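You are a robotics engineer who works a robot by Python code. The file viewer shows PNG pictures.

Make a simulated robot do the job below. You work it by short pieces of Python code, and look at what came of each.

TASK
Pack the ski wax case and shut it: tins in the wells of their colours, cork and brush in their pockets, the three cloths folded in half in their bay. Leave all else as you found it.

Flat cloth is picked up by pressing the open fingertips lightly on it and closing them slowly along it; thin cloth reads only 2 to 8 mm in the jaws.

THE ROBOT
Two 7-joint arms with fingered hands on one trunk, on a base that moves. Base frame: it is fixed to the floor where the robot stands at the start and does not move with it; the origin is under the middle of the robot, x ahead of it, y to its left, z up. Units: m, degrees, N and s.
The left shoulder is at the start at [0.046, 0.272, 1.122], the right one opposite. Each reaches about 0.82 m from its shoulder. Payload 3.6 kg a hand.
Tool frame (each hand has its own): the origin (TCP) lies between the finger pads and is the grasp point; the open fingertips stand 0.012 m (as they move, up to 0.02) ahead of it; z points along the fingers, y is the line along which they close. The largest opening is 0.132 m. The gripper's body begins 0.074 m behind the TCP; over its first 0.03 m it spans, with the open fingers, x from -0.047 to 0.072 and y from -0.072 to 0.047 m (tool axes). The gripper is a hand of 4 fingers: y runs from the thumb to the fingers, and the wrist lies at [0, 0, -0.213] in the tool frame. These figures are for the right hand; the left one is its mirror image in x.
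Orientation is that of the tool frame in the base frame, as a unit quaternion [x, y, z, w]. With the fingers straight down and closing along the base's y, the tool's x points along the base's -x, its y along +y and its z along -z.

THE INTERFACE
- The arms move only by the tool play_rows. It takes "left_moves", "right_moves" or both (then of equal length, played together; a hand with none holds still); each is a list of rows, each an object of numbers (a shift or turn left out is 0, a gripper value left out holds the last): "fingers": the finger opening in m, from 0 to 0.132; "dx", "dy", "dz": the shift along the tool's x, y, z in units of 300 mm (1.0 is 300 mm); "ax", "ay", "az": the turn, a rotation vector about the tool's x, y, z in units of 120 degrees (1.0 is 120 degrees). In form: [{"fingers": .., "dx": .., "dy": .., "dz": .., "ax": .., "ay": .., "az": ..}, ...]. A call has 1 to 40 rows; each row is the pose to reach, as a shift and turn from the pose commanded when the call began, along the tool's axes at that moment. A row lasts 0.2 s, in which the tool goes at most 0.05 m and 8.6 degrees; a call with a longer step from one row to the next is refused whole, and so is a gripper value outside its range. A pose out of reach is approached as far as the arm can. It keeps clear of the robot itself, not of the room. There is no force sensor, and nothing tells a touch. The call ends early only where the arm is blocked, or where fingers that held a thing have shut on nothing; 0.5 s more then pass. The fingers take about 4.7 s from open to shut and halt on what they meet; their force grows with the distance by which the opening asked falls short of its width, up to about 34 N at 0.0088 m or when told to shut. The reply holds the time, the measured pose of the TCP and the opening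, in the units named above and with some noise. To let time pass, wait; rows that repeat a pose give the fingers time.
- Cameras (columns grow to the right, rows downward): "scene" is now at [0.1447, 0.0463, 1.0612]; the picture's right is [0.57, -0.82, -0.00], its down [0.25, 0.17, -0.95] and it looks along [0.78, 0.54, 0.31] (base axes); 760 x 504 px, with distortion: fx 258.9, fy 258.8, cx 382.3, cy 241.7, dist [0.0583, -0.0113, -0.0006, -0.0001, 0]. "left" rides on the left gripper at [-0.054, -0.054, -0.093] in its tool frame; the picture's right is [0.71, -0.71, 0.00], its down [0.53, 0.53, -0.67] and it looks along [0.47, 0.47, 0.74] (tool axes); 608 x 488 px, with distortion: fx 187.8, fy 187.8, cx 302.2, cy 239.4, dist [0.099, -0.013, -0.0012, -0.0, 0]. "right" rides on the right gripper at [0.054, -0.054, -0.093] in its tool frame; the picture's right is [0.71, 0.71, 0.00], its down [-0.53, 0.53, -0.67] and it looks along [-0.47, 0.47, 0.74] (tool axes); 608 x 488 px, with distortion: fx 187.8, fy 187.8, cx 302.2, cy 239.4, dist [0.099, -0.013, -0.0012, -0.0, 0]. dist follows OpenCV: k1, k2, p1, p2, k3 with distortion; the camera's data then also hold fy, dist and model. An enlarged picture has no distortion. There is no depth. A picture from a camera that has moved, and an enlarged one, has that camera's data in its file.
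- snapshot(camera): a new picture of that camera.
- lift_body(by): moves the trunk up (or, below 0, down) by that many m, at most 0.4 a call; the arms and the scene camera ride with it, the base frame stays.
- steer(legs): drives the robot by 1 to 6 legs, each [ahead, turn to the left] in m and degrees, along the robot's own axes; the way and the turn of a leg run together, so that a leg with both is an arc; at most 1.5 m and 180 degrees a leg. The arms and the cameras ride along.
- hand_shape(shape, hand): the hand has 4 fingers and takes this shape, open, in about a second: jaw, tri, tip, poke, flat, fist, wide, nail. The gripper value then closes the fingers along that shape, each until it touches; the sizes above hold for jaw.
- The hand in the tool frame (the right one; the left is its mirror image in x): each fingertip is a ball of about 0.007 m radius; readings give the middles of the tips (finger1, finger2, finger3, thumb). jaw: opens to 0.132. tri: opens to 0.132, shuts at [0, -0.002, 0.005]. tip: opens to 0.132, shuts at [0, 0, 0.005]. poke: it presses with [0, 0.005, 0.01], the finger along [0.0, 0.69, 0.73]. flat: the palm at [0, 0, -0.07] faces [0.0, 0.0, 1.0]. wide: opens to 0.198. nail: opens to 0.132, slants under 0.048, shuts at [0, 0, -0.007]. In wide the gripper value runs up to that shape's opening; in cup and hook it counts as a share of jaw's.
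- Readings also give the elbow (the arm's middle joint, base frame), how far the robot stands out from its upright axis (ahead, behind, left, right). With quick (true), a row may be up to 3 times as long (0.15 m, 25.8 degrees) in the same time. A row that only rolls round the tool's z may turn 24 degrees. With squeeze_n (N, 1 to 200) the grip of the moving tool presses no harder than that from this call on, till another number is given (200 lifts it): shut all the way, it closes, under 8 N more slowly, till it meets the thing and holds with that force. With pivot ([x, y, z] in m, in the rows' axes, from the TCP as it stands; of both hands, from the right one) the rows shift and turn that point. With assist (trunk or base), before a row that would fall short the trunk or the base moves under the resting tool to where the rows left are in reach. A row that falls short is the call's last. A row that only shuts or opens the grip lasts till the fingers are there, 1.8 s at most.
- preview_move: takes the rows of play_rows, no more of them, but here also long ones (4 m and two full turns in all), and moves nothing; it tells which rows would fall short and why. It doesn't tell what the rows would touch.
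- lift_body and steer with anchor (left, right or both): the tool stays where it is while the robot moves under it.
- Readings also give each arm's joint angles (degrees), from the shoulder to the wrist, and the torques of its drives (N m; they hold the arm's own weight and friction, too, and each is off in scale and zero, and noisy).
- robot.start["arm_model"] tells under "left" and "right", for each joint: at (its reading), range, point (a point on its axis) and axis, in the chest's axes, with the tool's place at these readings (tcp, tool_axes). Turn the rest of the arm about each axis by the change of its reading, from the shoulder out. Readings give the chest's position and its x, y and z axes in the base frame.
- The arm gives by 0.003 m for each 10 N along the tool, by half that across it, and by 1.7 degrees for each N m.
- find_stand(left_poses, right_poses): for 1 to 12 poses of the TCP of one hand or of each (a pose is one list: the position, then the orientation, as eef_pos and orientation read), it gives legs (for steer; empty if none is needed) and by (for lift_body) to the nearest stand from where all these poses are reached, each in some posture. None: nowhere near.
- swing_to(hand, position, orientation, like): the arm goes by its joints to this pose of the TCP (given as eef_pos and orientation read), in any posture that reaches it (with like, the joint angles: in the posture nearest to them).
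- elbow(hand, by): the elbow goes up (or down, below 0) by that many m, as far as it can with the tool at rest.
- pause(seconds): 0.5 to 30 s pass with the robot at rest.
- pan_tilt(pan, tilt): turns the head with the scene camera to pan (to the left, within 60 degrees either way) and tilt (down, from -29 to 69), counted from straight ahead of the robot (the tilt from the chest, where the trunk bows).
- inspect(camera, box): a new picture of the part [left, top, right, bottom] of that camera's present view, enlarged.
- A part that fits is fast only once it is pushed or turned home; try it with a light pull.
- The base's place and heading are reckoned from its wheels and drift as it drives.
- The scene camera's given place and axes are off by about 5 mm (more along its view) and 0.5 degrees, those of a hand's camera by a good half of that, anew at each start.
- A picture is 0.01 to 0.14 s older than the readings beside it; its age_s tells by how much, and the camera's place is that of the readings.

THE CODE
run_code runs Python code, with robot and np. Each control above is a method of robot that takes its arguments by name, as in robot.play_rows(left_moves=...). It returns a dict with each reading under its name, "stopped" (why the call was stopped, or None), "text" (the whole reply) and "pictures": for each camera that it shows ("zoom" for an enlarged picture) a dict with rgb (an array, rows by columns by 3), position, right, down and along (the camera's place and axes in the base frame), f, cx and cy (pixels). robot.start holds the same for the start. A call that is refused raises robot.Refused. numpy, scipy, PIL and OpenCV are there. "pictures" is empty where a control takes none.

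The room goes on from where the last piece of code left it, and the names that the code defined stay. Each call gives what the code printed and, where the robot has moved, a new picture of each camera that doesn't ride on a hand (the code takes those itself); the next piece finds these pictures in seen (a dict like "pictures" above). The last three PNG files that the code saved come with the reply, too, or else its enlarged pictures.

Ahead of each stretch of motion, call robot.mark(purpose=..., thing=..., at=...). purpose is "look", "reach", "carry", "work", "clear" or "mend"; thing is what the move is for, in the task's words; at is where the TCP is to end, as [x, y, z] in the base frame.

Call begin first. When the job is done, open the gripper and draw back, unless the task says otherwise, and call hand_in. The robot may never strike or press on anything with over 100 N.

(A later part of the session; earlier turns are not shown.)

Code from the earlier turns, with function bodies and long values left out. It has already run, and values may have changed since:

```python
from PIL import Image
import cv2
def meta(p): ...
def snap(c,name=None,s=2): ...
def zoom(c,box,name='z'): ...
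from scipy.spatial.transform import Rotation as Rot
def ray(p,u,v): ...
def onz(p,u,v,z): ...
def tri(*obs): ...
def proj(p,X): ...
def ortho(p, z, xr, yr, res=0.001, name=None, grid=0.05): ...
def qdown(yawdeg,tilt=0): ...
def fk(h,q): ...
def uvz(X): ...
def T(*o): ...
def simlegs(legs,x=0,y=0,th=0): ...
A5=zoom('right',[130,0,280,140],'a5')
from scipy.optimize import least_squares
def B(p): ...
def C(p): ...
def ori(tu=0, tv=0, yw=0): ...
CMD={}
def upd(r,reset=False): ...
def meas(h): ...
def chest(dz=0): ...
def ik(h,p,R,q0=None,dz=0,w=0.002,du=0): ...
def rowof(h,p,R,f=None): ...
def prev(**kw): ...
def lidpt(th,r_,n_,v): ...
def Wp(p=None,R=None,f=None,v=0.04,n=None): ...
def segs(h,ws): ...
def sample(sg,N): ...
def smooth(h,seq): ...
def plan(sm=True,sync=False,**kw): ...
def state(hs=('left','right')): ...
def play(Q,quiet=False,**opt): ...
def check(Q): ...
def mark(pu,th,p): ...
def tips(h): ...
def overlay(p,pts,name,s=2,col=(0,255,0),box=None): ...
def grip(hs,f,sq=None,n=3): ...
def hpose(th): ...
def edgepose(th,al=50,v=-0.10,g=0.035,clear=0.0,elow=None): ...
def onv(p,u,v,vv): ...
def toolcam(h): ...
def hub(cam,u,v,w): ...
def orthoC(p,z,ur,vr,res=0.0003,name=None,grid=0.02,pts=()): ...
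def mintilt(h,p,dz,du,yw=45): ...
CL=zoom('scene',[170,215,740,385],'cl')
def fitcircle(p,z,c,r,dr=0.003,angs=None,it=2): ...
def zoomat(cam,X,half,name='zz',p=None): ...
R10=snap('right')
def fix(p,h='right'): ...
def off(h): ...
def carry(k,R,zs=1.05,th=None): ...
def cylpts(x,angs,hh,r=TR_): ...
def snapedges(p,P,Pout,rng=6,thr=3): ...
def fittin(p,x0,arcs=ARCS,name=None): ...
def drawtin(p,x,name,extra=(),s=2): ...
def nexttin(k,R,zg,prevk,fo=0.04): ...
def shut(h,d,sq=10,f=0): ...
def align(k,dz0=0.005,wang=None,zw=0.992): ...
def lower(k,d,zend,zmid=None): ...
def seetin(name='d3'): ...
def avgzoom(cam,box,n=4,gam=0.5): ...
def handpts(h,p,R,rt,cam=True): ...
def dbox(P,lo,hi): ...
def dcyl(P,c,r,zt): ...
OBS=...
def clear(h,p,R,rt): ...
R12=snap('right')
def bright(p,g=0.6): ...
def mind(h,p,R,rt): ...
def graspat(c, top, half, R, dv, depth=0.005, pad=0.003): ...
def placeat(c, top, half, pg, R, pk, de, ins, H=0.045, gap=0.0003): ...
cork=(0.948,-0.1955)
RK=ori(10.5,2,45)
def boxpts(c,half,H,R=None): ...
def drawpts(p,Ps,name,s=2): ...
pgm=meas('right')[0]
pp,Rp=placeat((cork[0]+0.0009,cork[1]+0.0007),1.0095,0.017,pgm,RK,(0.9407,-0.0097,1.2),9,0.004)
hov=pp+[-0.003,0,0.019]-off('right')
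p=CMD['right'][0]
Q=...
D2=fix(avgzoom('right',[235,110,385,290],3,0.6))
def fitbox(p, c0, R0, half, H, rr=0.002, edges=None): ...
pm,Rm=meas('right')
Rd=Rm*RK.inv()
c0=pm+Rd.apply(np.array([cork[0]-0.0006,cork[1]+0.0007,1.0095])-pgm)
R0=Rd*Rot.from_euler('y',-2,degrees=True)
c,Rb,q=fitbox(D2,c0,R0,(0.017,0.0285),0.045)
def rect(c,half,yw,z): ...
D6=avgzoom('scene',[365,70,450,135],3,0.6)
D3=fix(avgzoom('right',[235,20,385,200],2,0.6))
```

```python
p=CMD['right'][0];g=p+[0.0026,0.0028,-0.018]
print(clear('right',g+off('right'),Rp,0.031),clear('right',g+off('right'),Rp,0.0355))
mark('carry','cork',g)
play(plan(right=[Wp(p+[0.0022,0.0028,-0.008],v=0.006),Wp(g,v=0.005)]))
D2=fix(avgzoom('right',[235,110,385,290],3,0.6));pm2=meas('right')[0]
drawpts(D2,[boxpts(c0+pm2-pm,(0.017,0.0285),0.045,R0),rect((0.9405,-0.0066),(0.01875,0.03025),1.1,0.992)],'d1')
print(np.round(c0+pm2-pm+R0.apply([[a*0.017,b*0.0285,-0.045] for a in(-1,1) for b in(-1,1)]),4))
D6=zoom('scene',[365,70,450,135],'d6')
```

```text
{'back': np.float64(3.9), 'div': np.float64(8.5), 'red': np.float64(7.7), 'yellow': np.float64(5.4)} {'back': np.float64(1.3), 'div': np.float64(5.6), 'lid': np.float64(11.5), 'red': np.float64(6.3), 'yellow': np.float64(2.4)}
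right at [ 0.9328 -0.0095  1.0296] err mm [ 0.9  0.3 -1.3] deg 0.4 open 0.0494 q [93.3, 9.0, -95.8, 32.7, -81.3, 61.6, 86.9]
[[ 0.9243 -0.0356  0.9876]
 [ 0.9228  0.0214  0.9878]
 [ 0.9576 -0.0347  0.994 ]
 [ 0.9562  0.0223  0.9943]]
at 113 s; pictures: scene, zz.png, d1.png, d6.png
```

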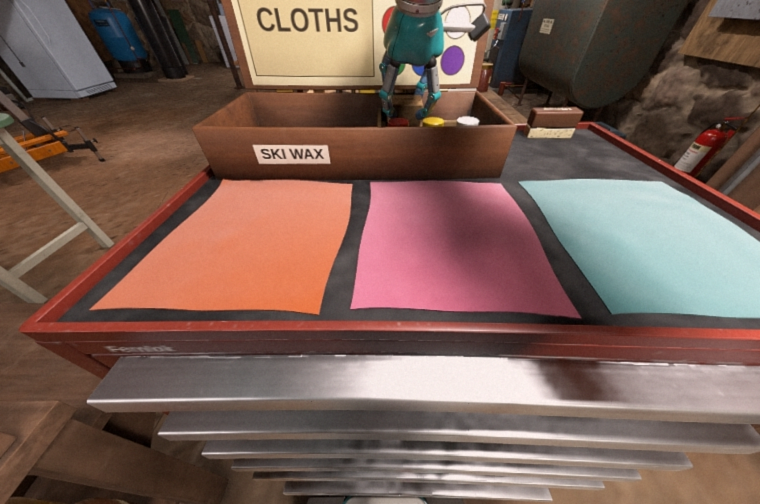

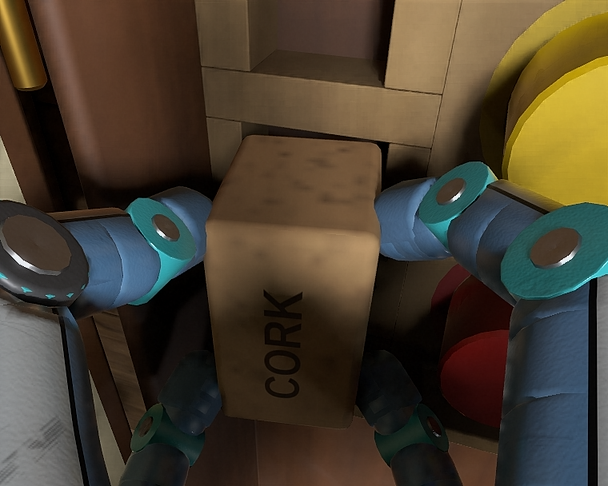

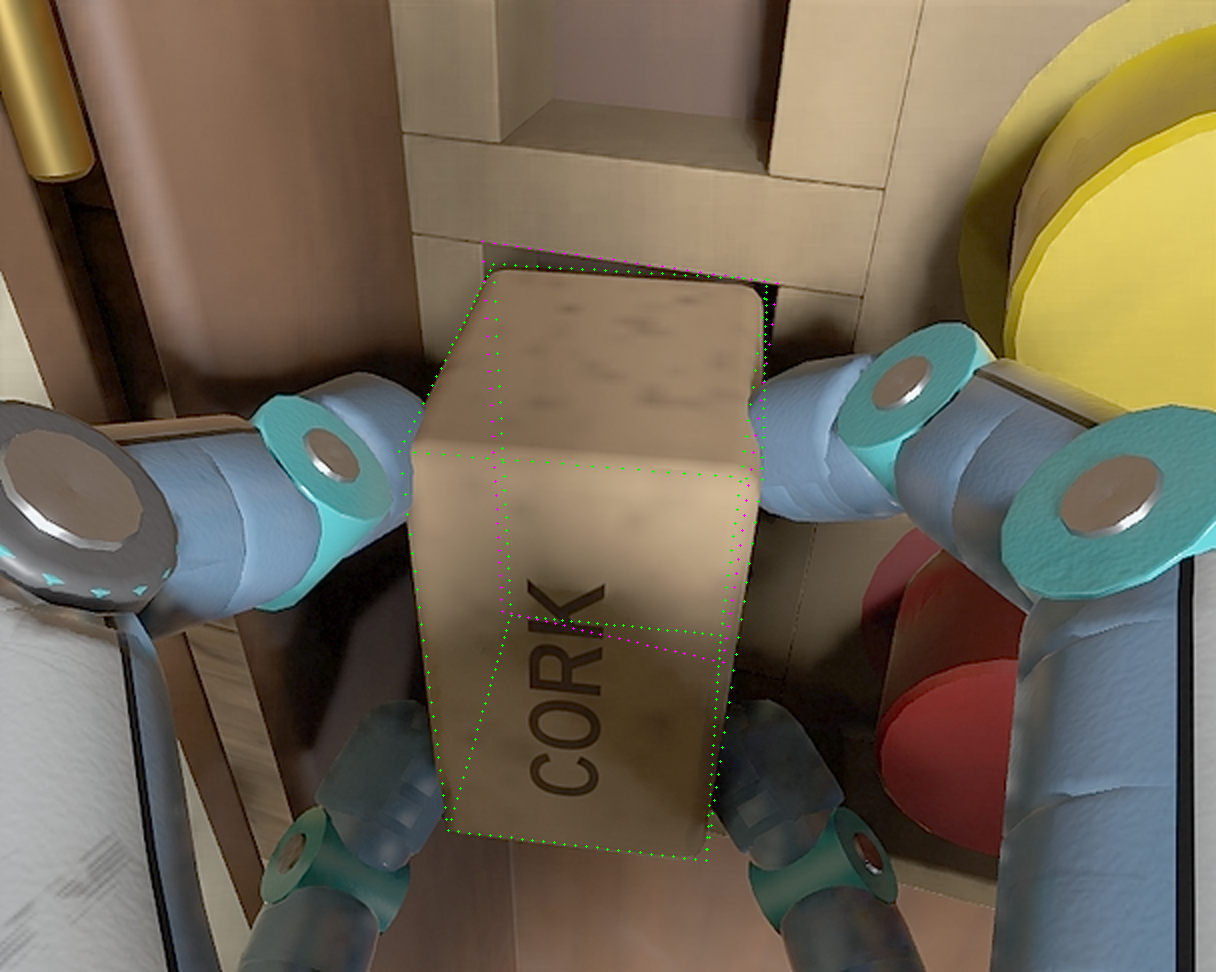

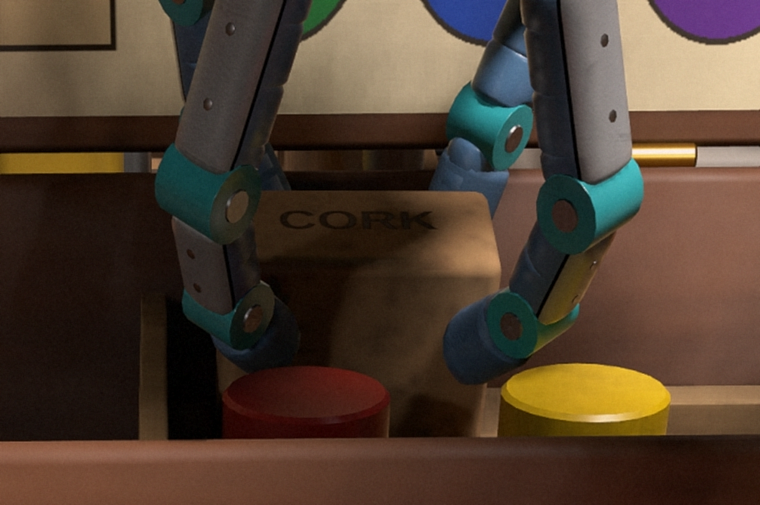

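```python
mark('clear','cork',CMD['right'][0])
grip('right',0.058,n=1)
D2=fix(avgzoom('right',[235,110,385,290],2,0.6))
drawpts(D2,[boxpts([0.9405,-0.0066,1.015],(0.017,0.0285),0.045,Rot.from_euler('z',1.1,degrees=True))],'d1')
D6=zoom('scene',[365,70,450,135],'d6')
```

```text
right opening 0.0573 [[0.0358, -0.0001, 0.0047], [0.0002, 0.0354, 0.0042], [-0.0345, 0.0, 0.0057], [0.0001, -0.0349, 0.0044]] None
at 114 s; pictures: scene, zz.png, d1.png, d6.png
```

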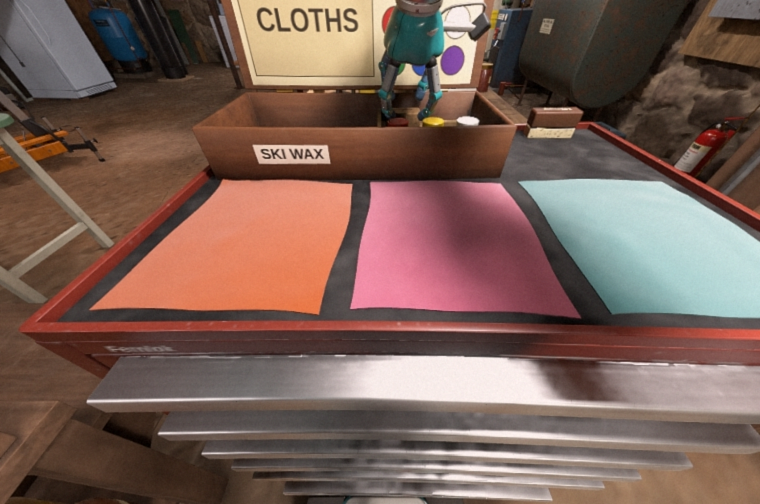

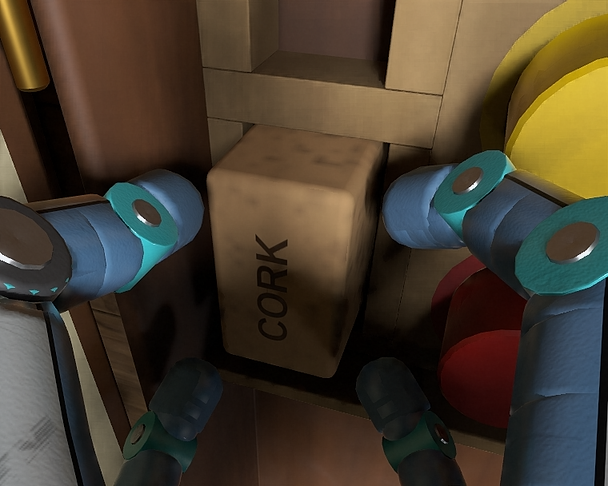

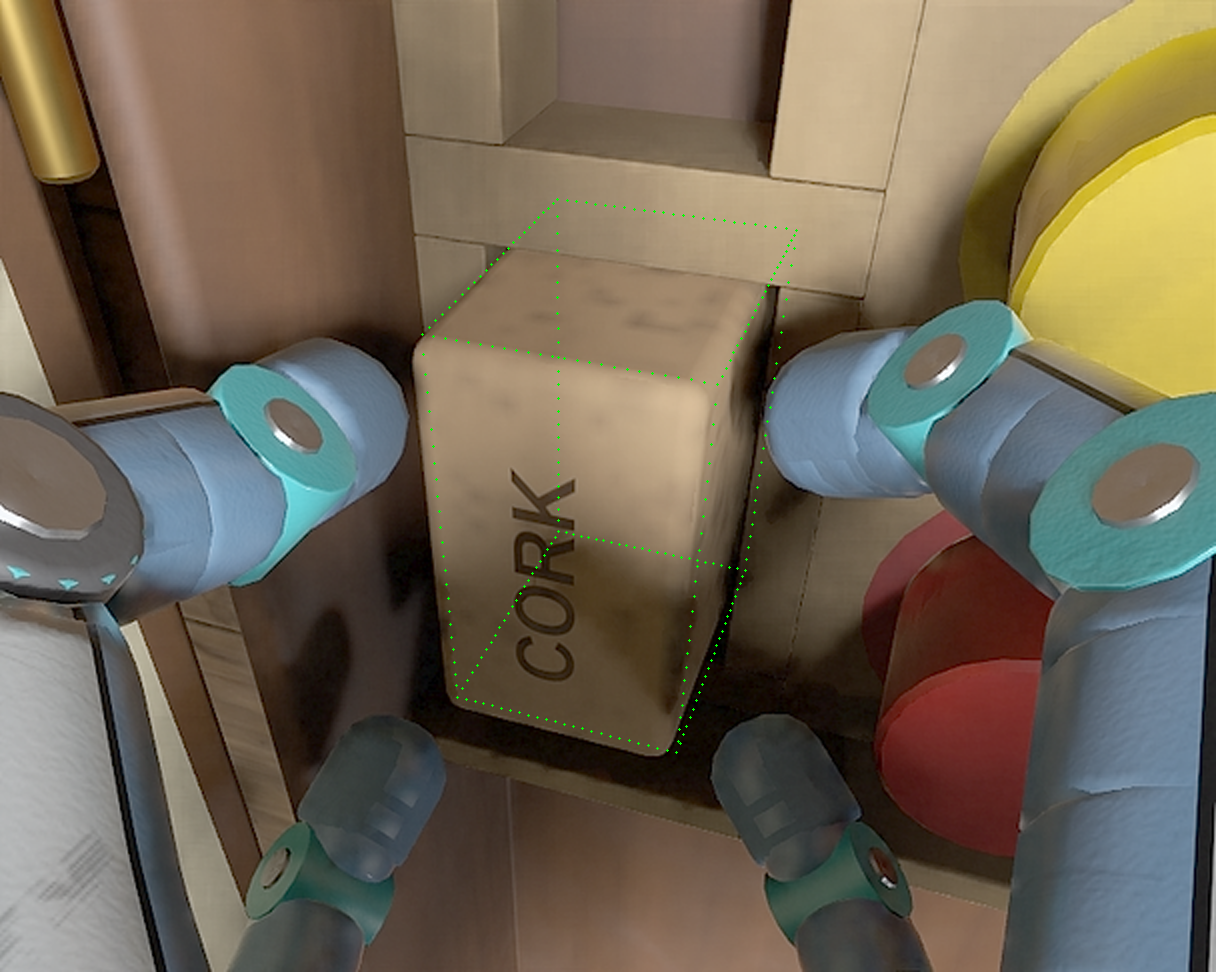

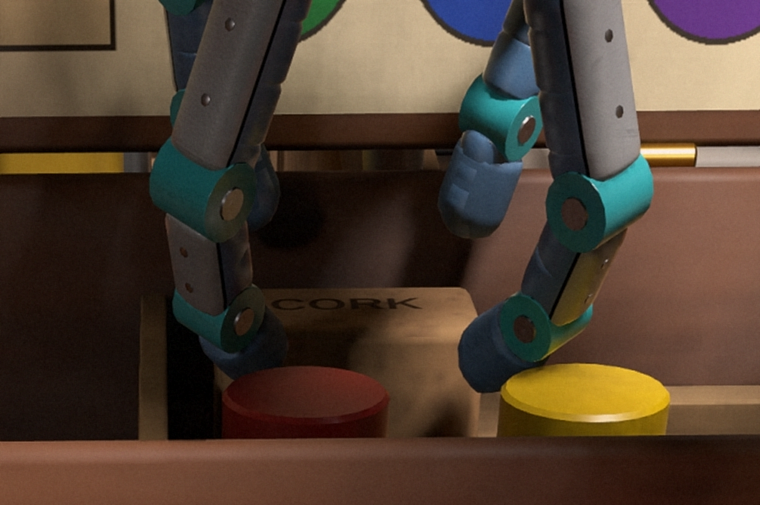

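```python
a=orthoC(bright(fix(R10)),1.0085,(0.92,0.99),(-0.335,-0.225),0.0002,None,0.01);b=orthoC(bright(fix(R12)),1.0085,(0.92,0.99),(-0.335,-0.225),0.0002,None,0.01)
A5f=fix(A5);c_=orthoC(bright(A5f),1.0085,(0.92,0.99),(-0.335,-0.225),0.0002,None,0.01)
Image.fromarray(np.vstack([np.hstack([a,b]),np.hstack([c_,c_*0])])).save('o1.png')
D6=zoom('scene',[515,90,595,150],'d6')
D3=fix(avgzoom('right',[215,0,405,150],2,0.6))
orthoC(D3,0.992,(0.90,0.98),(-0.15,-0.03),0.00015,'o2',0.01);
```

```text
at 114 s; pictures: d6.png, zz.png, o2.png
```

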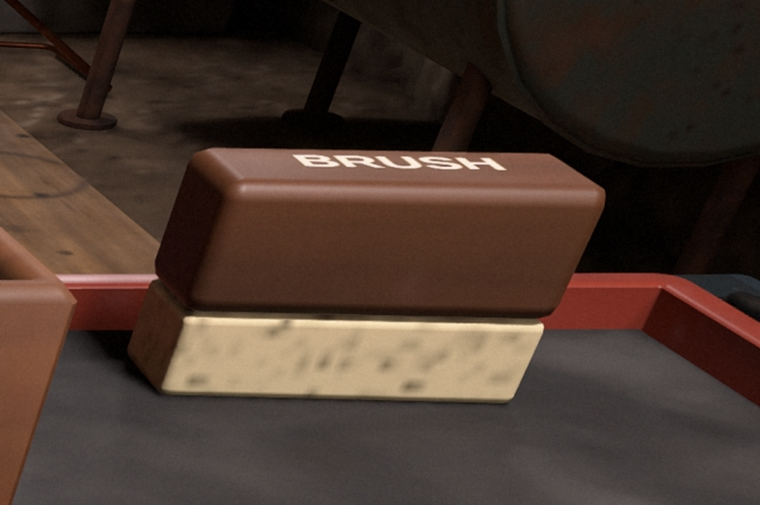

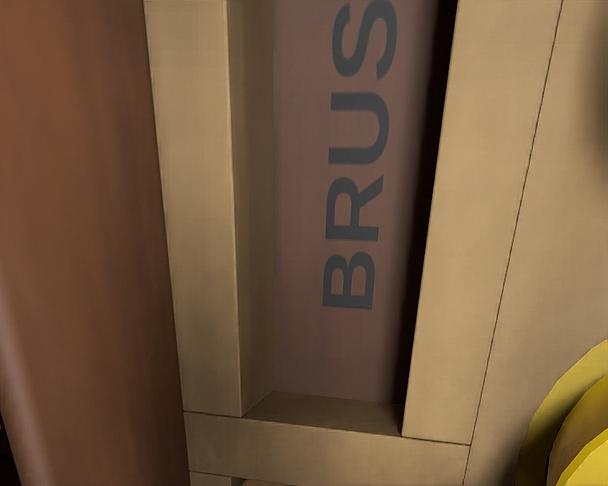

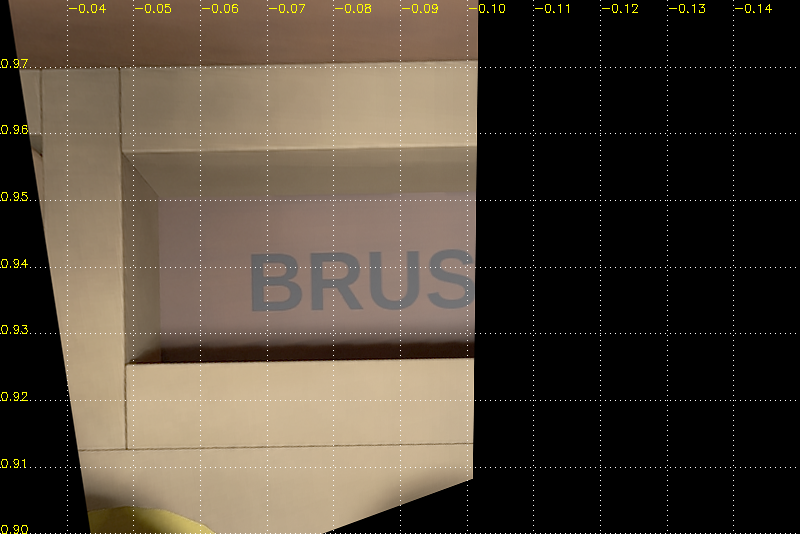

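View /workdir/runs/start0/o1.png

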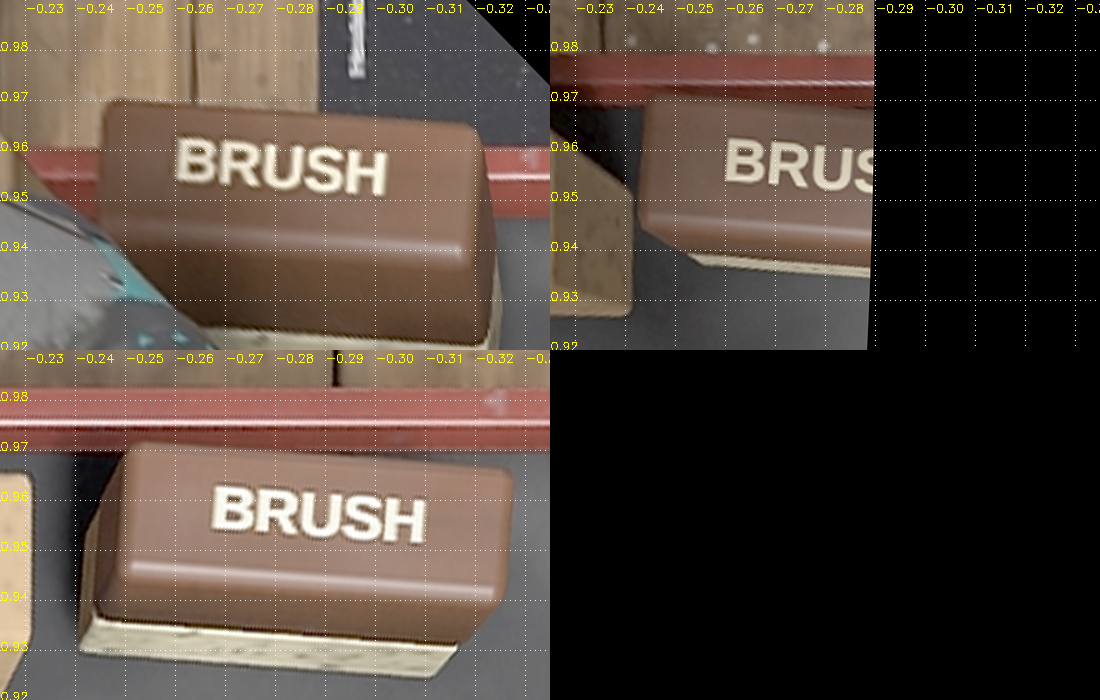

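```python
OBS['cork']=((0.923,-0.035,0.96),(0.958,0.0225,1.015));OBS['back']=((0.9703,-0.1455,0.96),(0.98,0.267,1.0355))
brush=(0.955,-0.2815);Ryb=Rot.from_euler('z',-4.2,degrees=True);res=[]
def bplan(a0,tv,dv,de,ins):
    R=ori(a0,tv,45);pg0,r=graspat((0,0),1.009,0.014,R,dv,0.0065)
    pp,Rp=placeat((0,0),1.009,0.014,pg0,R,(0.942,-0.089,1.0),de,ins,H=0.0445)
    return np.array([*brush,0])+Ryb.apply(pg0),Ryb*R,r,pp,Rp
for a0 in(11,13,15):
  for tv in(0,-3):
    for dv in(0,0.005,0.01):
      for de in(0,4,8):
        for ins in(0.004,0.008,0.012):
          pg,R,r,pp,Rp=bplan(a0,tv,dv,de,ins);m,c=mind('right',pp,Rp,r+0.0045);res.append((round(m,1),0,a0,tv,dv,de,ins,c,pg,R,pp,Rp))
for ins in(0.004,0.008,0.012):
    n=0
    for t in sorted([t for t in res if t[6]==ins],key=lambda t:-t[0]):
        q1=ik('right',t[8],t[9],[88,35,-95,40,-75,65,70]);q2=ik('right',t[10],t[11],[92,8,-97,35,-74,59,81])
        if q1[1]<0.3 and q2[1]<0.3 and q2[0][3]>20 and q1[0][3]>20:
            print(t[:7],{k:float(v) for k,v in t[7].items() if v<5},q1[0][3],q2[0][3]);n+=1
            if n>3:break
```

```text
(np.float64(3.5), 0, 13, 0, 0.005, 8, 0.004) {'back': 3.5, 'yellow': 3.6, 'white': 4.3} 33.0 50.0
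(np.float64(3.4), 0, 13, 0, 0.01, 8, 0.004) {'back': 3.6, 'yellow': 3.4, 'white': 3.5} 33.0 49.0
(np.float64(3.2), 0, 11, 0, 0.005, 8, 0.004) {'back': 3.2} 24.0 46.0
(np.float64(3.2), 0, 11, 0, 0.01, 8, 0.004) {'back': 3.2, 'yellow': 4.9, 'white': 4.9} 24.0 45.0
(np.float64(1.7), 0, 11, 0, 0.005, 8, 0.008) {'back': 1.7, 'yellow': 1.9, 'white': 2.9} 24.0 46.0
(np.float64(1.7), 0, 11, 0, 0.01, 8, 0.008) {'back': 1.7, 'yellow': 1.7, 'white': 1.9} 24.0 45.0
(np.float64(1.6), 0, 11, 0, 0, 8, 0.008) {'right': 2.7, 'back': 1.6, 'yellow': 2.8, 'white': 4.5} 25.0 47.0
(np.float64(1.1), 0, 13, 0, 0, 8, 0.008) {'right': 2.0, 'back': 2.1, 'yellow': 1.1, 'white': 3.2} 33.0 50.0
(np.float64(-0.6), 0, 11, 0, 0, 8, 0.012) {'right': 1.5, 'back': 0.2, 'yellow': -0.6, 'white': 2.3} 25.0 46.0
(np.float64(-1.0), 0, 11, 0, 0.005, 8, 0.012) {'back': 0.2, 'yellow': -1.0, 'white': 0.2} 24.0 45.0
(np.float64(-1.4), 0, 11, 0, 0.01, 8, 0.012) {'back': 0.3, 'yellow': -1.4, 'white': -1.1} 24.0 44.0
(np.float64(-2.5), 0, 13, 0, 0, 8, 0.012) {'right': 0.9, 'back': 0.8, 'yellow': -2.5, 'white': 1.0} 33.0 50.0
at 114 s; pictures: none, as the robot has not moved
```

```python
pg,RBr,rb,ppb,Rpb=bplan(12,0,0.002,7,0.007);print(pg,rb,ppb)
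p,R0_=CMD['right'];g=pg-off('right');fo=2*(rb+0.012-0.007)
Q=plan(right=[Wp(p+[-0.008,0,0.028],v=0.014),Wp([0.918,p[1]-0.03,1.078],v=0.028),Wp([0.92,-0.19,1.078],ori(15,0,43),fo,v=0.04),Wp(g+[-0.01,0.01,0.06],RBr,v=0.035),Wp(g+[-0.002,0,0.03],v=0.02),Wp(g,v=0.013)])
if check(Q):
    mark('reach','brush',g);play(Q)
D1=fix(avgzoom('right',[225,110,395,300],2,0.6))
drawpts(D1,[boxpts([*brush,1.009],(0.014,0.0385),0.0445,Ryb),tips('right')],'d1');print(tips('right').mean(0))
```

```text
[ 0.95410971 -0.27942924  1.00356472] 0.026024542823208634 [ 0.93659992 -0.0871014   1.02535302]
preview(16): every row is in reach
right at [ 0.9548 -0.2796  1.0033] err mm [ 1.7 -0.  -1.1] deg 0.1 open 0.061 q [84.1, 31.9, -95.7, 30.5, -73.6, 65.4, 63.2]
[ 0.95571949 -0.27998179  0.9985221 ]
at 117 s; pictures: scene, zz.png, d1.png
```

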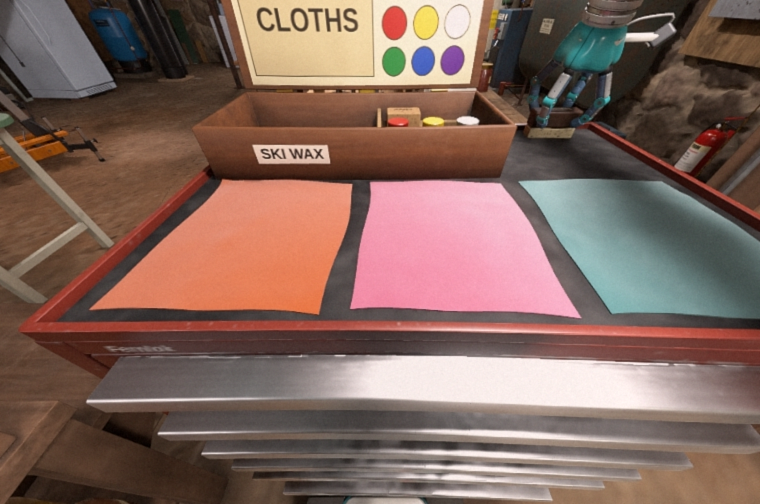

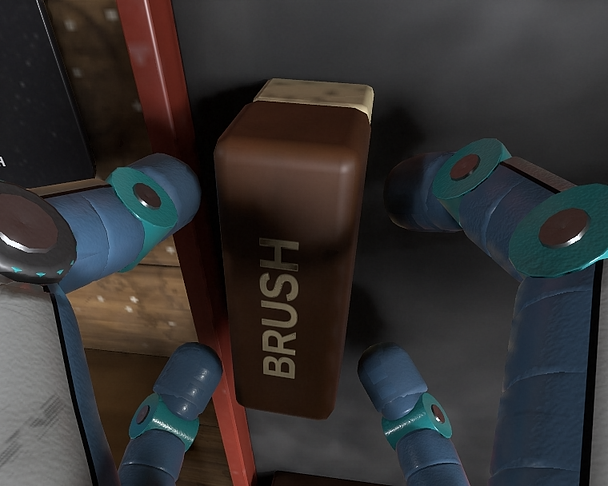

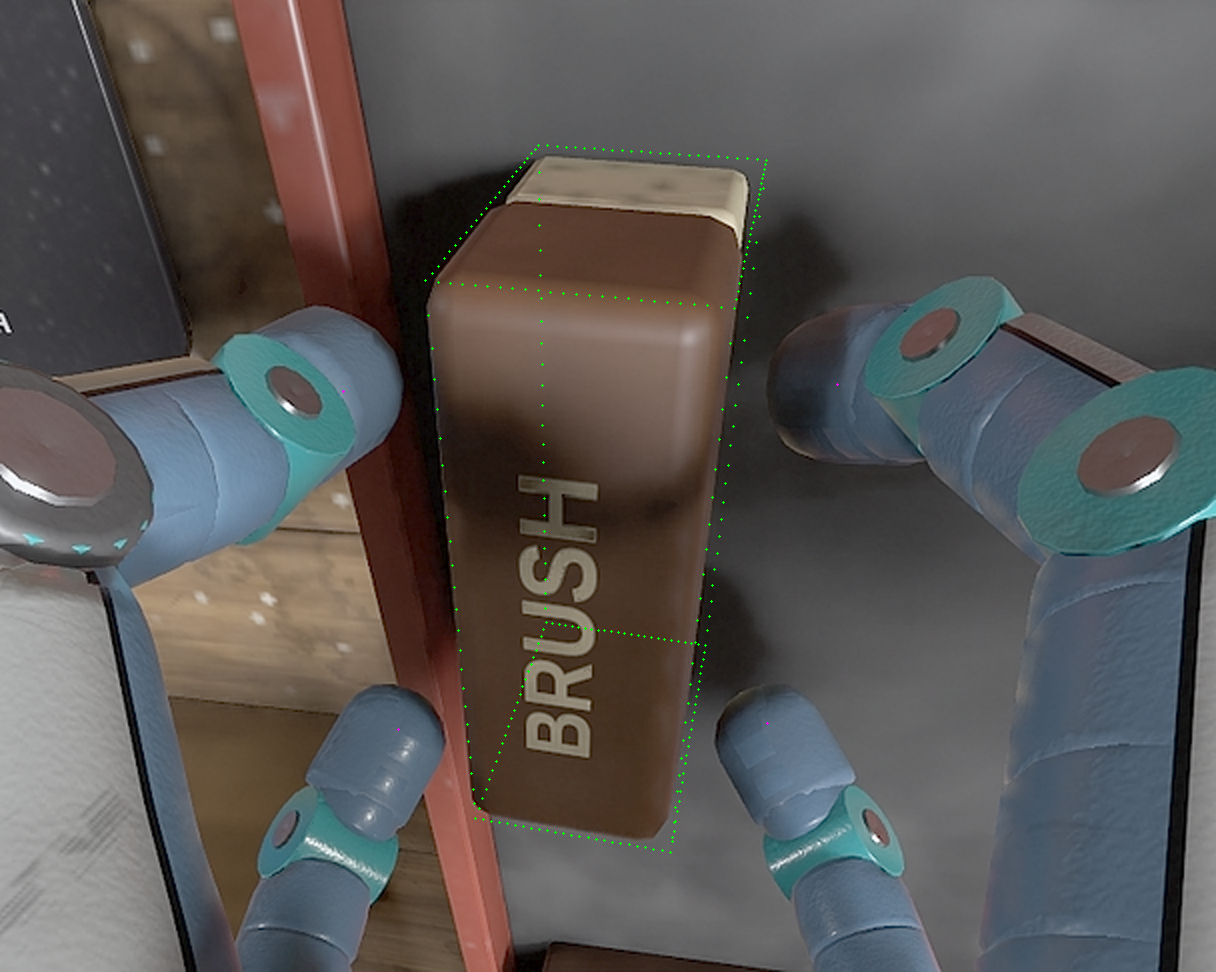

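```python
grip('right',0,10,n=1)
pgm,Rgm=meas('right');cb=np.array([brush[0]+0.0003,brush[1]-0.0002,1.009])
hov=ppb+[-0.002,0,0.022]-off('right');p=CMD['right'][0]
Q=plan(right=[Wp([p[0]-0.004,p[1],1.04],v=0.018),Wp([0.93,-0.22,1.093],ori(15,0,43),v=0.032),Wp([hov[0]-0.004,hov[1]-0.012,1.093],Rpb,v=0.035),Wp(hov+[-0.002,0,0.025],v=0.02),Wp(hov,v=0.014)])
if check(Q):
    mark('carry','brush',hov);play(Q)
D2=fix(avgzoom('right',[225,90,395,300],3,0.6))
pm,Rm=meas('right');Rd=Rm*Rgm.inv();c0=pm+Rd.apply(cb-pgm);R0=Rd*Ryb
drawpts(D2,[boxpts(c0,(0.014,0.038),0.0445,R0),rect((0.942,-0.089),(0.0158,0.0403),1.0,0.992)],'d1')
print(np.round(c0+R0.apply([[a*0.014,b*0.038,-0.0445] for a in(-1,1) for b in(-1,1)]),4))
D6=avgzoom('scene',[405,70,505,140],2,0.6)
drawpts(D6,[boxpts(c0+[0,-0.005,-0.005],(0.014,0.038),0.0445,R0)],'d6',1)
```

```text
right opening 0.0432 [[0.0277, -0.0003, 0.005], [-0.0004, 0.0268, 0.0055], [-0.0262, -0.0003, 0.004], [-0.0005, -0.0265, 0.0046]] None
preview(13): every row is in reach
right at [ 0.9346 -0.087   1.0476] err mm [ 1.8  0.1 -0.5] deg 0.2 open 0.0426 q [94.5, 23.4, -97.9, 48.9, -82.1, 61.7, 89.2]
[[ 0.9266 -0.1272  1.007 ]
 [ 0.9254 -0.0512  1.0072]
 [ 0.9544 -0.1268  1.0103]
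 [ 0.9532 -0.0508  1.0104]]
at 122 s; pictures: scene, d1.png, zz.png, d6.png
```

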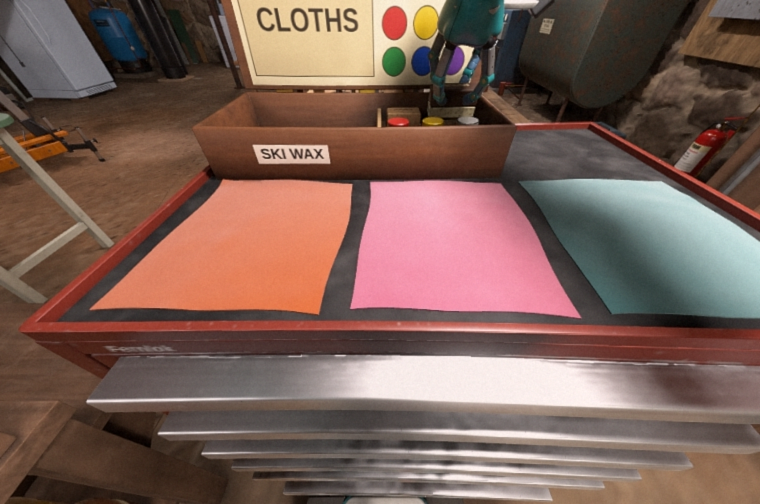

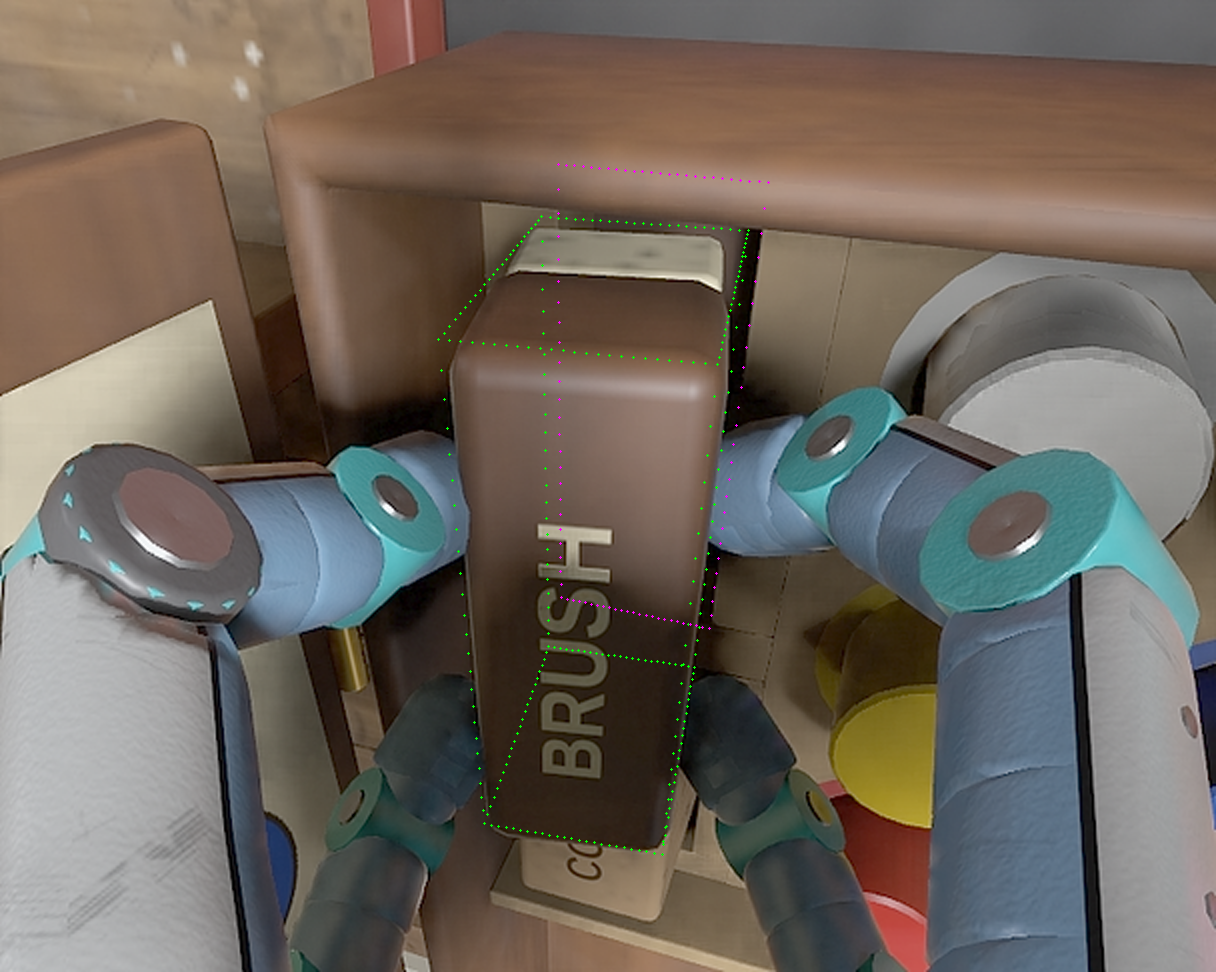

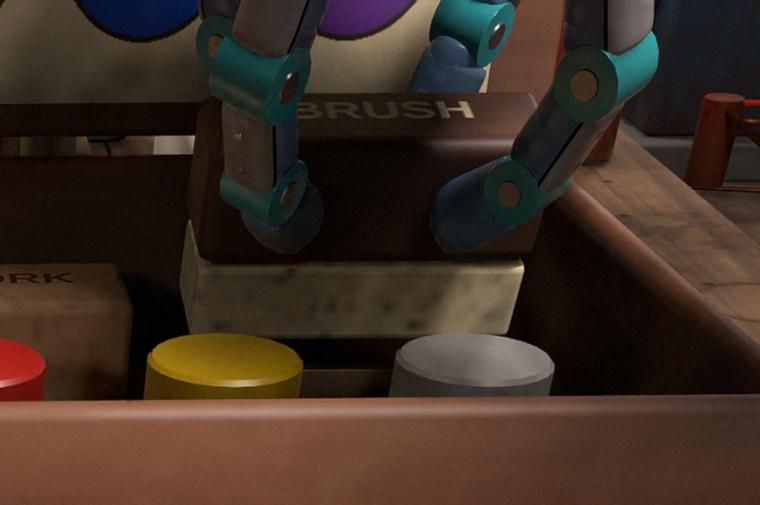

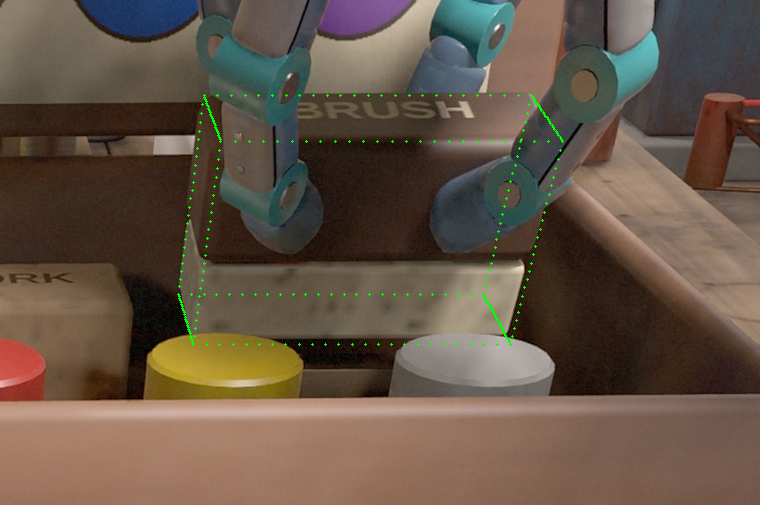

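```python
p=CMD['right'][0];g=p+[0.0018,0.0004,-0.0205]
print(clear('right',g+off('right'),Rpb,0.027),clear('right',g+off('right'),Rpb,0.0315))
mark('carry','brush',g)
play(plan(right=[Wp(p+[0.0012,0.0004,-0.009],v=0.006),Wp(g,v=0.005)]))
D2=fix(avgzoom('right',[225,90,395,300],2,0.6));pm2=meas('right')[0]
drawpts(D2,[boxpts(c0+pm2-pm,(0.014,0.038),0.0445,R0),rect((0.942,-0.0884),(0.0158,0.0397),1.0,0.992)],'d1')
D6=zoom('scene',[405,70,505,140],'d6')
```

```text
{'right': np.float64(7.8), 'back': np.float64(4.1), 'yellow': np.float64(6.7), 'white': np.float64(6.8)} {'right': np.float64(4.9), 'back': np.float64(1.4), 'lid': np.float64(11.4), 'yellow': np.float64(3.7), 'white': np.float64(5.0)}
right at [ 0.9362 -0.0869  1.0265] err mm [ 1.6 -0.1 -1.1] deg 0.3 open 0.0424 q [92.5, 21.8, -98.3, 46.7, -82.7, 60.1, 88.7]
at 124 s; pictures: scene, zz.png, d1.png, d6.png
```

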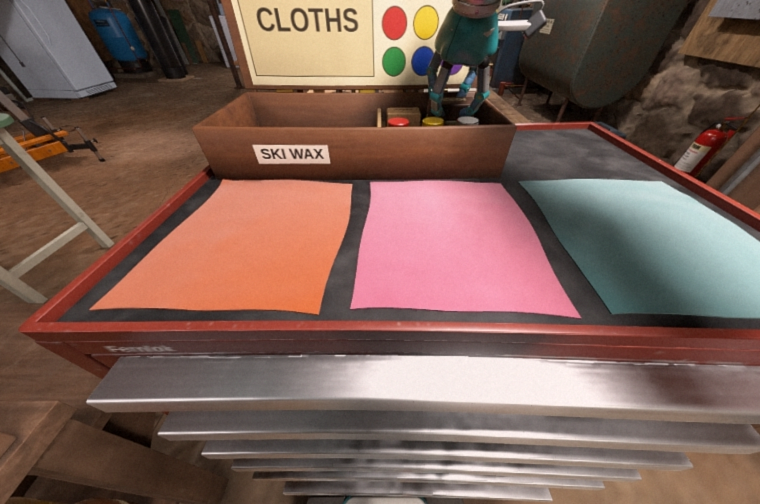

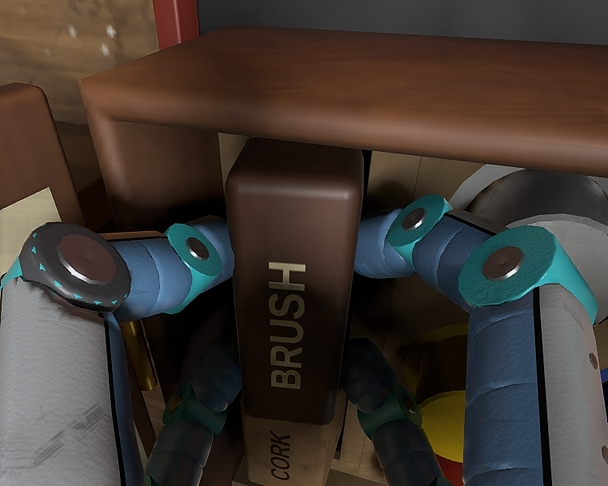

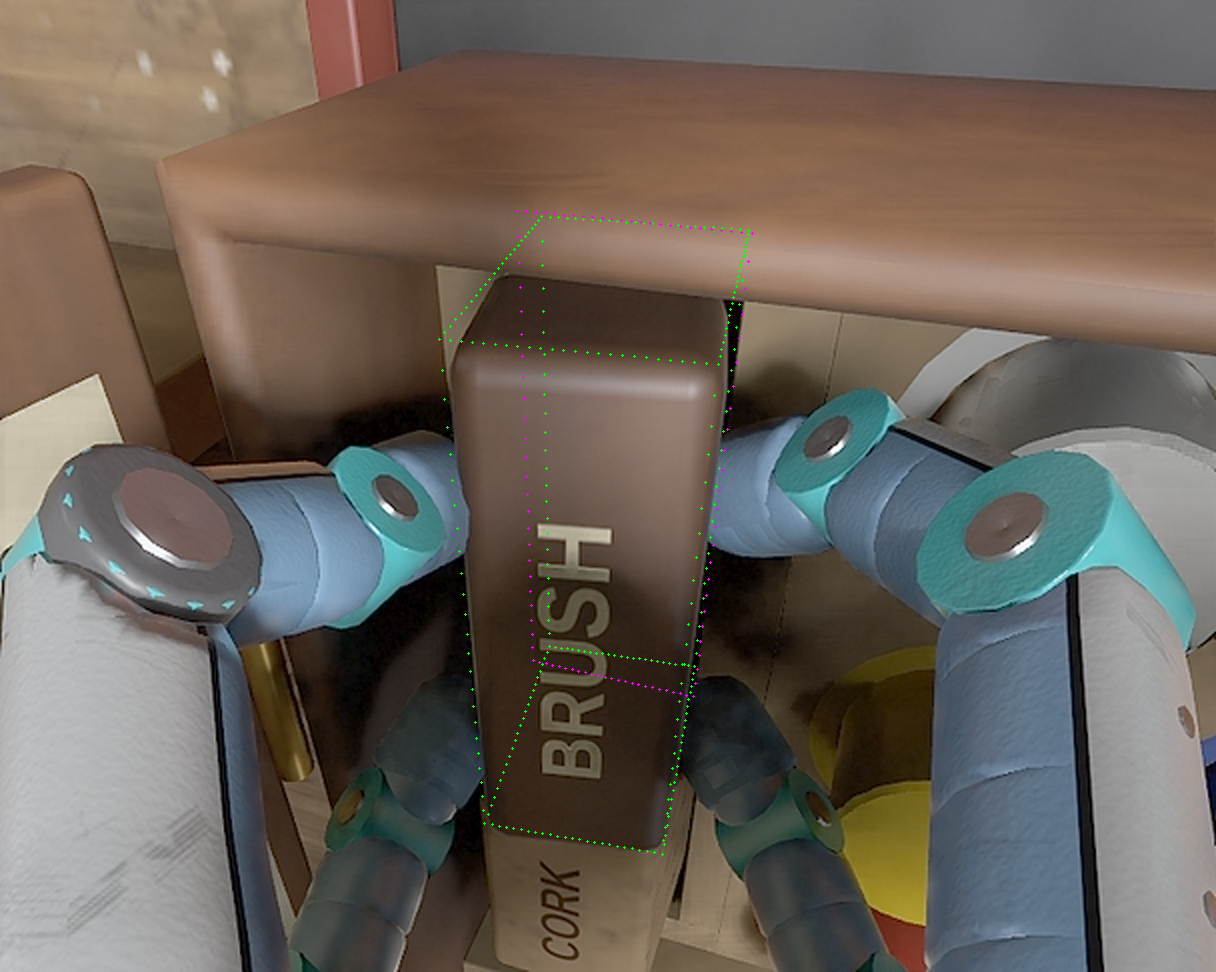

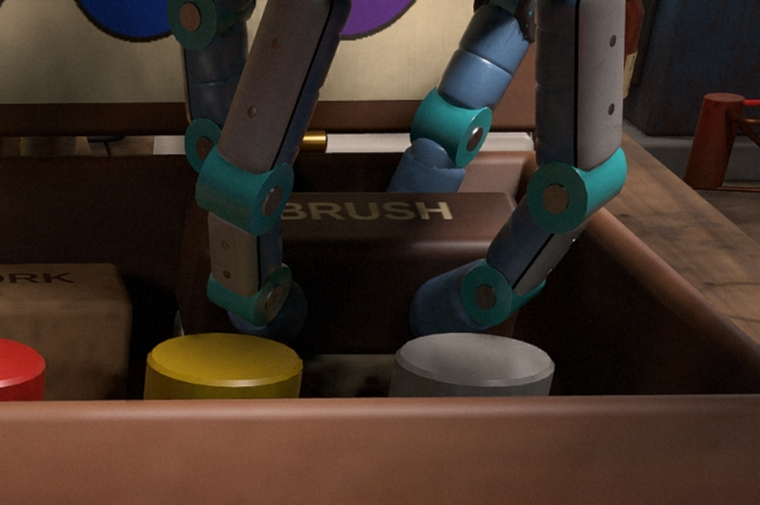

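```python
mark('clear','brush',CMD['right'][0])
grip('right',0.05,n=1)
D2=fix(avgzoom('right',[225,90,395,300],2,0.6))
drawpts(D2,[boxpts([0.942,-0.0884,1.0145],(0.014,0.038),0.0445,Rot.from_euler('z',1,degrees=True))],'d1')
D6=zoom('scene',[365,70,505,140],'d6')
```

```text
right opening 0.0498 [[0.0307, 0.0, 0.0051], [0.0002, 0.0309, 0.005], [-0.0311, 0.0003, 0.0047], [0.0002, -0.0303, 0.0053]] None
at 125 s; pictures: scene, zz.png, d1.png, d6.png
```

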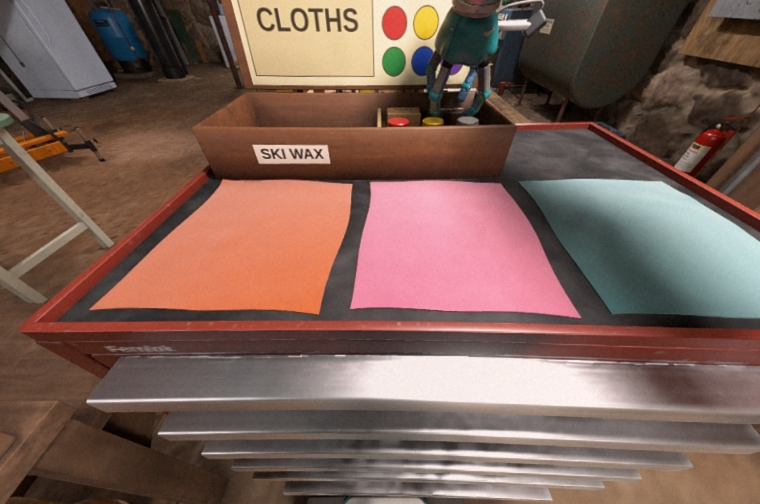

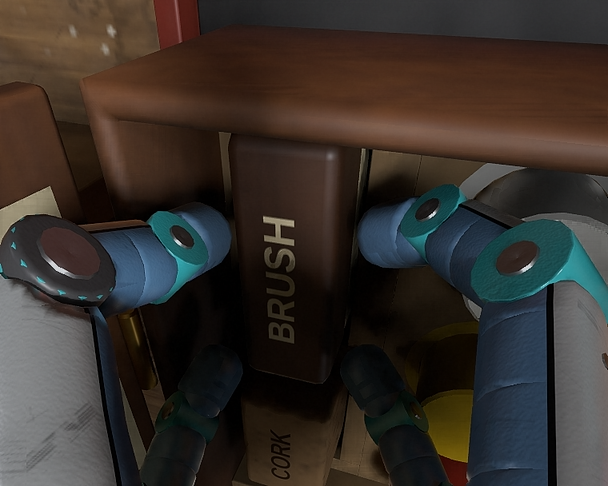

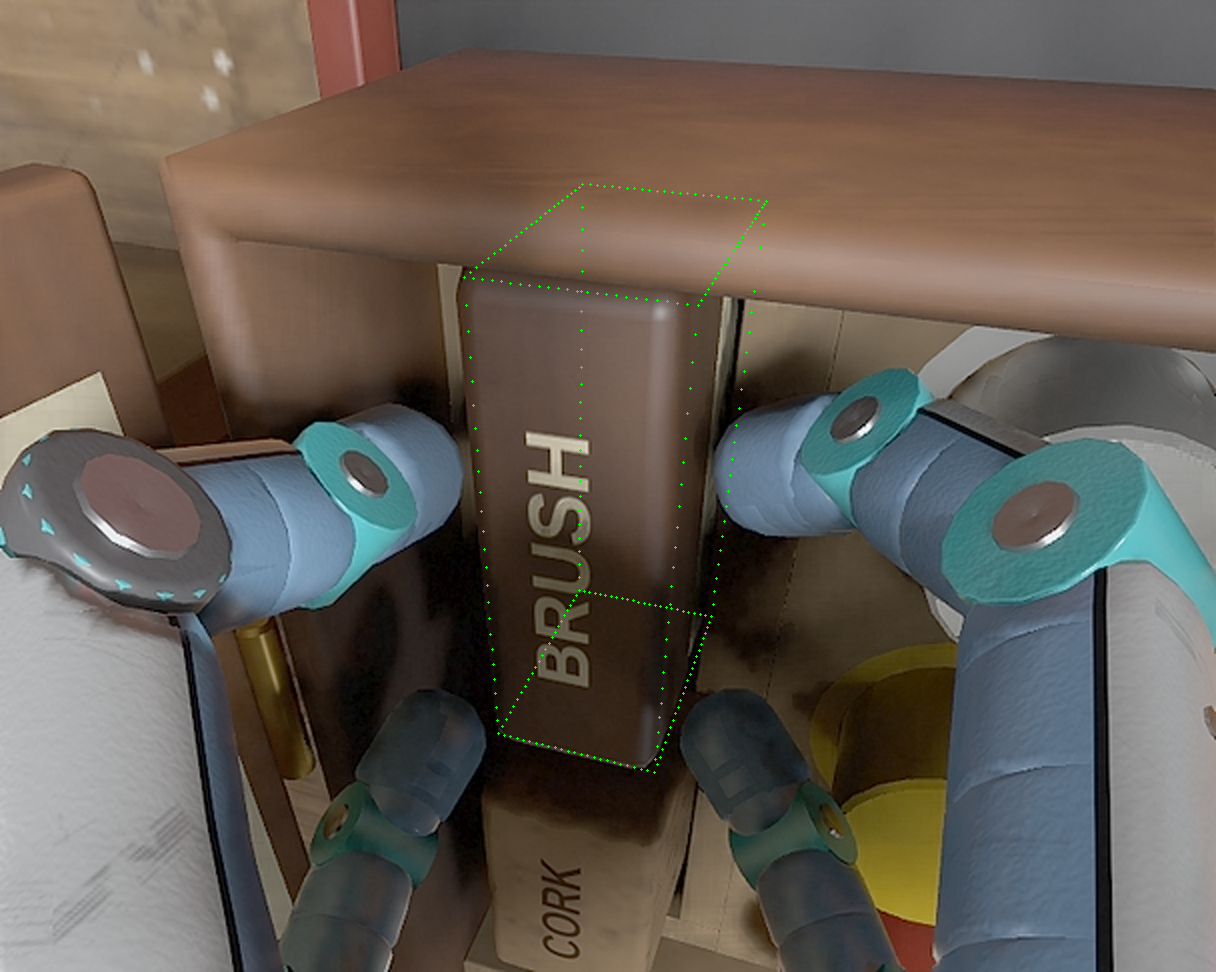

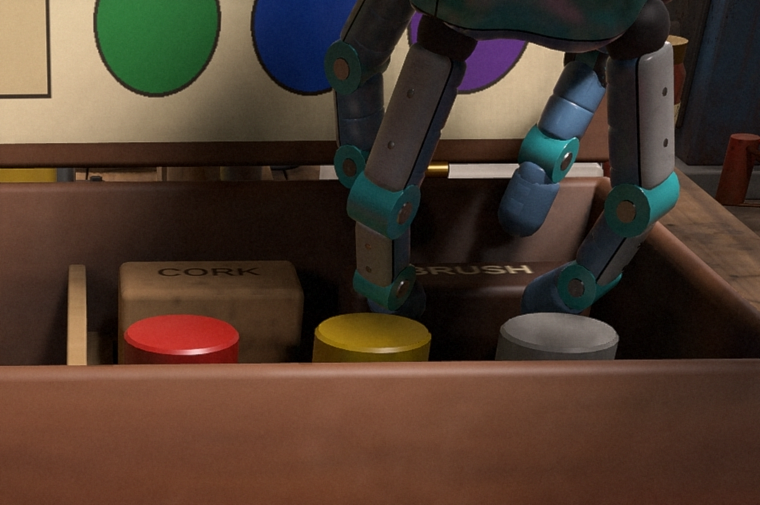

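```python
def clothmask(im,k):
    hsv=cv2.cvtColor(im,cv2.COLOR_RGB2HSV);H,S,Vv=[hsv[...,i].astype(int) for i in range(3)]
    if k=='orange': m=(H>=5)&(H<=16)&(S>110)&(Vv>110)
    if k=='pink': m=(H>=155)&(H<=174)&(S>50)&(Vv>100)
    if k=='teal': m=(H>=80)&(H<=100)&(S>40)&(Vv>50)
    m=cv2.morphologyEx(m.astype(np.uint8),cv2.MORPH_OPEN,np.ones((5,5)));n,l,st,_=cv2.connectedComponentsWithStats(m)
    return l==1+st[1:,4].argmax()
ur,vr,res=(0.53,0.81),(-0.39,0.29),0.0006
im=orthoC(CL,0.964,ur,vr,res,None,0);CLO={}
for k in('orange','pink','teal'):
    m=clothmask(im,k);rr,cc=np.nonzero(m);uu=ur[1]-rr*res;vv=vr[1]-cc*res
    cs=[np.array([uu[i],vv[i]]) for i in(np.argmax(uu+vv),np.argmax(uu-vv),np.argmax(-uu+vv),np.argmax(-uu-vv))]
    o={}
    for side,s in(('left',1),('right',-1)):
        um=(cs[0][0]+cs[2][0])/2 if s>0 else (cs[1][0]+cs[3][0])/2
        ve=(vv[abs(uu-um)<0.004]*s).max()*s;sel=abs(vv-(ve-s*0.028))<0.002
        o[side]=np.round([(uu[sel].max()+uu[sel].min())/2,ve,uu[sel].min(),uu[sel].max()],4)
    CLO[k]=o;print(k,np.round(cs,3).tolist(),o)
orthoC(CL,0.964,ur,vr,res,'o1',0.05,[o[s][:2] for o in CLO.values() for s in o]);
```

```text
orange [[0.781, 0.252], [0.772, 0.068], [0.566, 0.26], [0.56, 0.076]] {'left': array([0.6738, 0.2552, 0.5676, 0.78  ]), 'right': array([0.6684, 0.065 , 0.5616, 0.7752])}
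pink [[0.779, 0.042], [0.773, -0.14], [0.564, 0.05], [0.558, -0.135]] {'left': array([0.6723, 0.0464, 0.5652, 0.7794]), 'right': array([ 0.6672, -0.1456,  0.5598,  0.7746])}
teal [[0.778, -0.171], [0.768, -0.353], [0.563, -0.161], [0.558, -0.348]] {'left': array([ 0.6714, -0.1648,  0.564 ,  0.7788]), 'right': array([ 0.6648, -0.358 ,  0.558 ,  0.7716])}
at 125 s; pictures: o1.png
```

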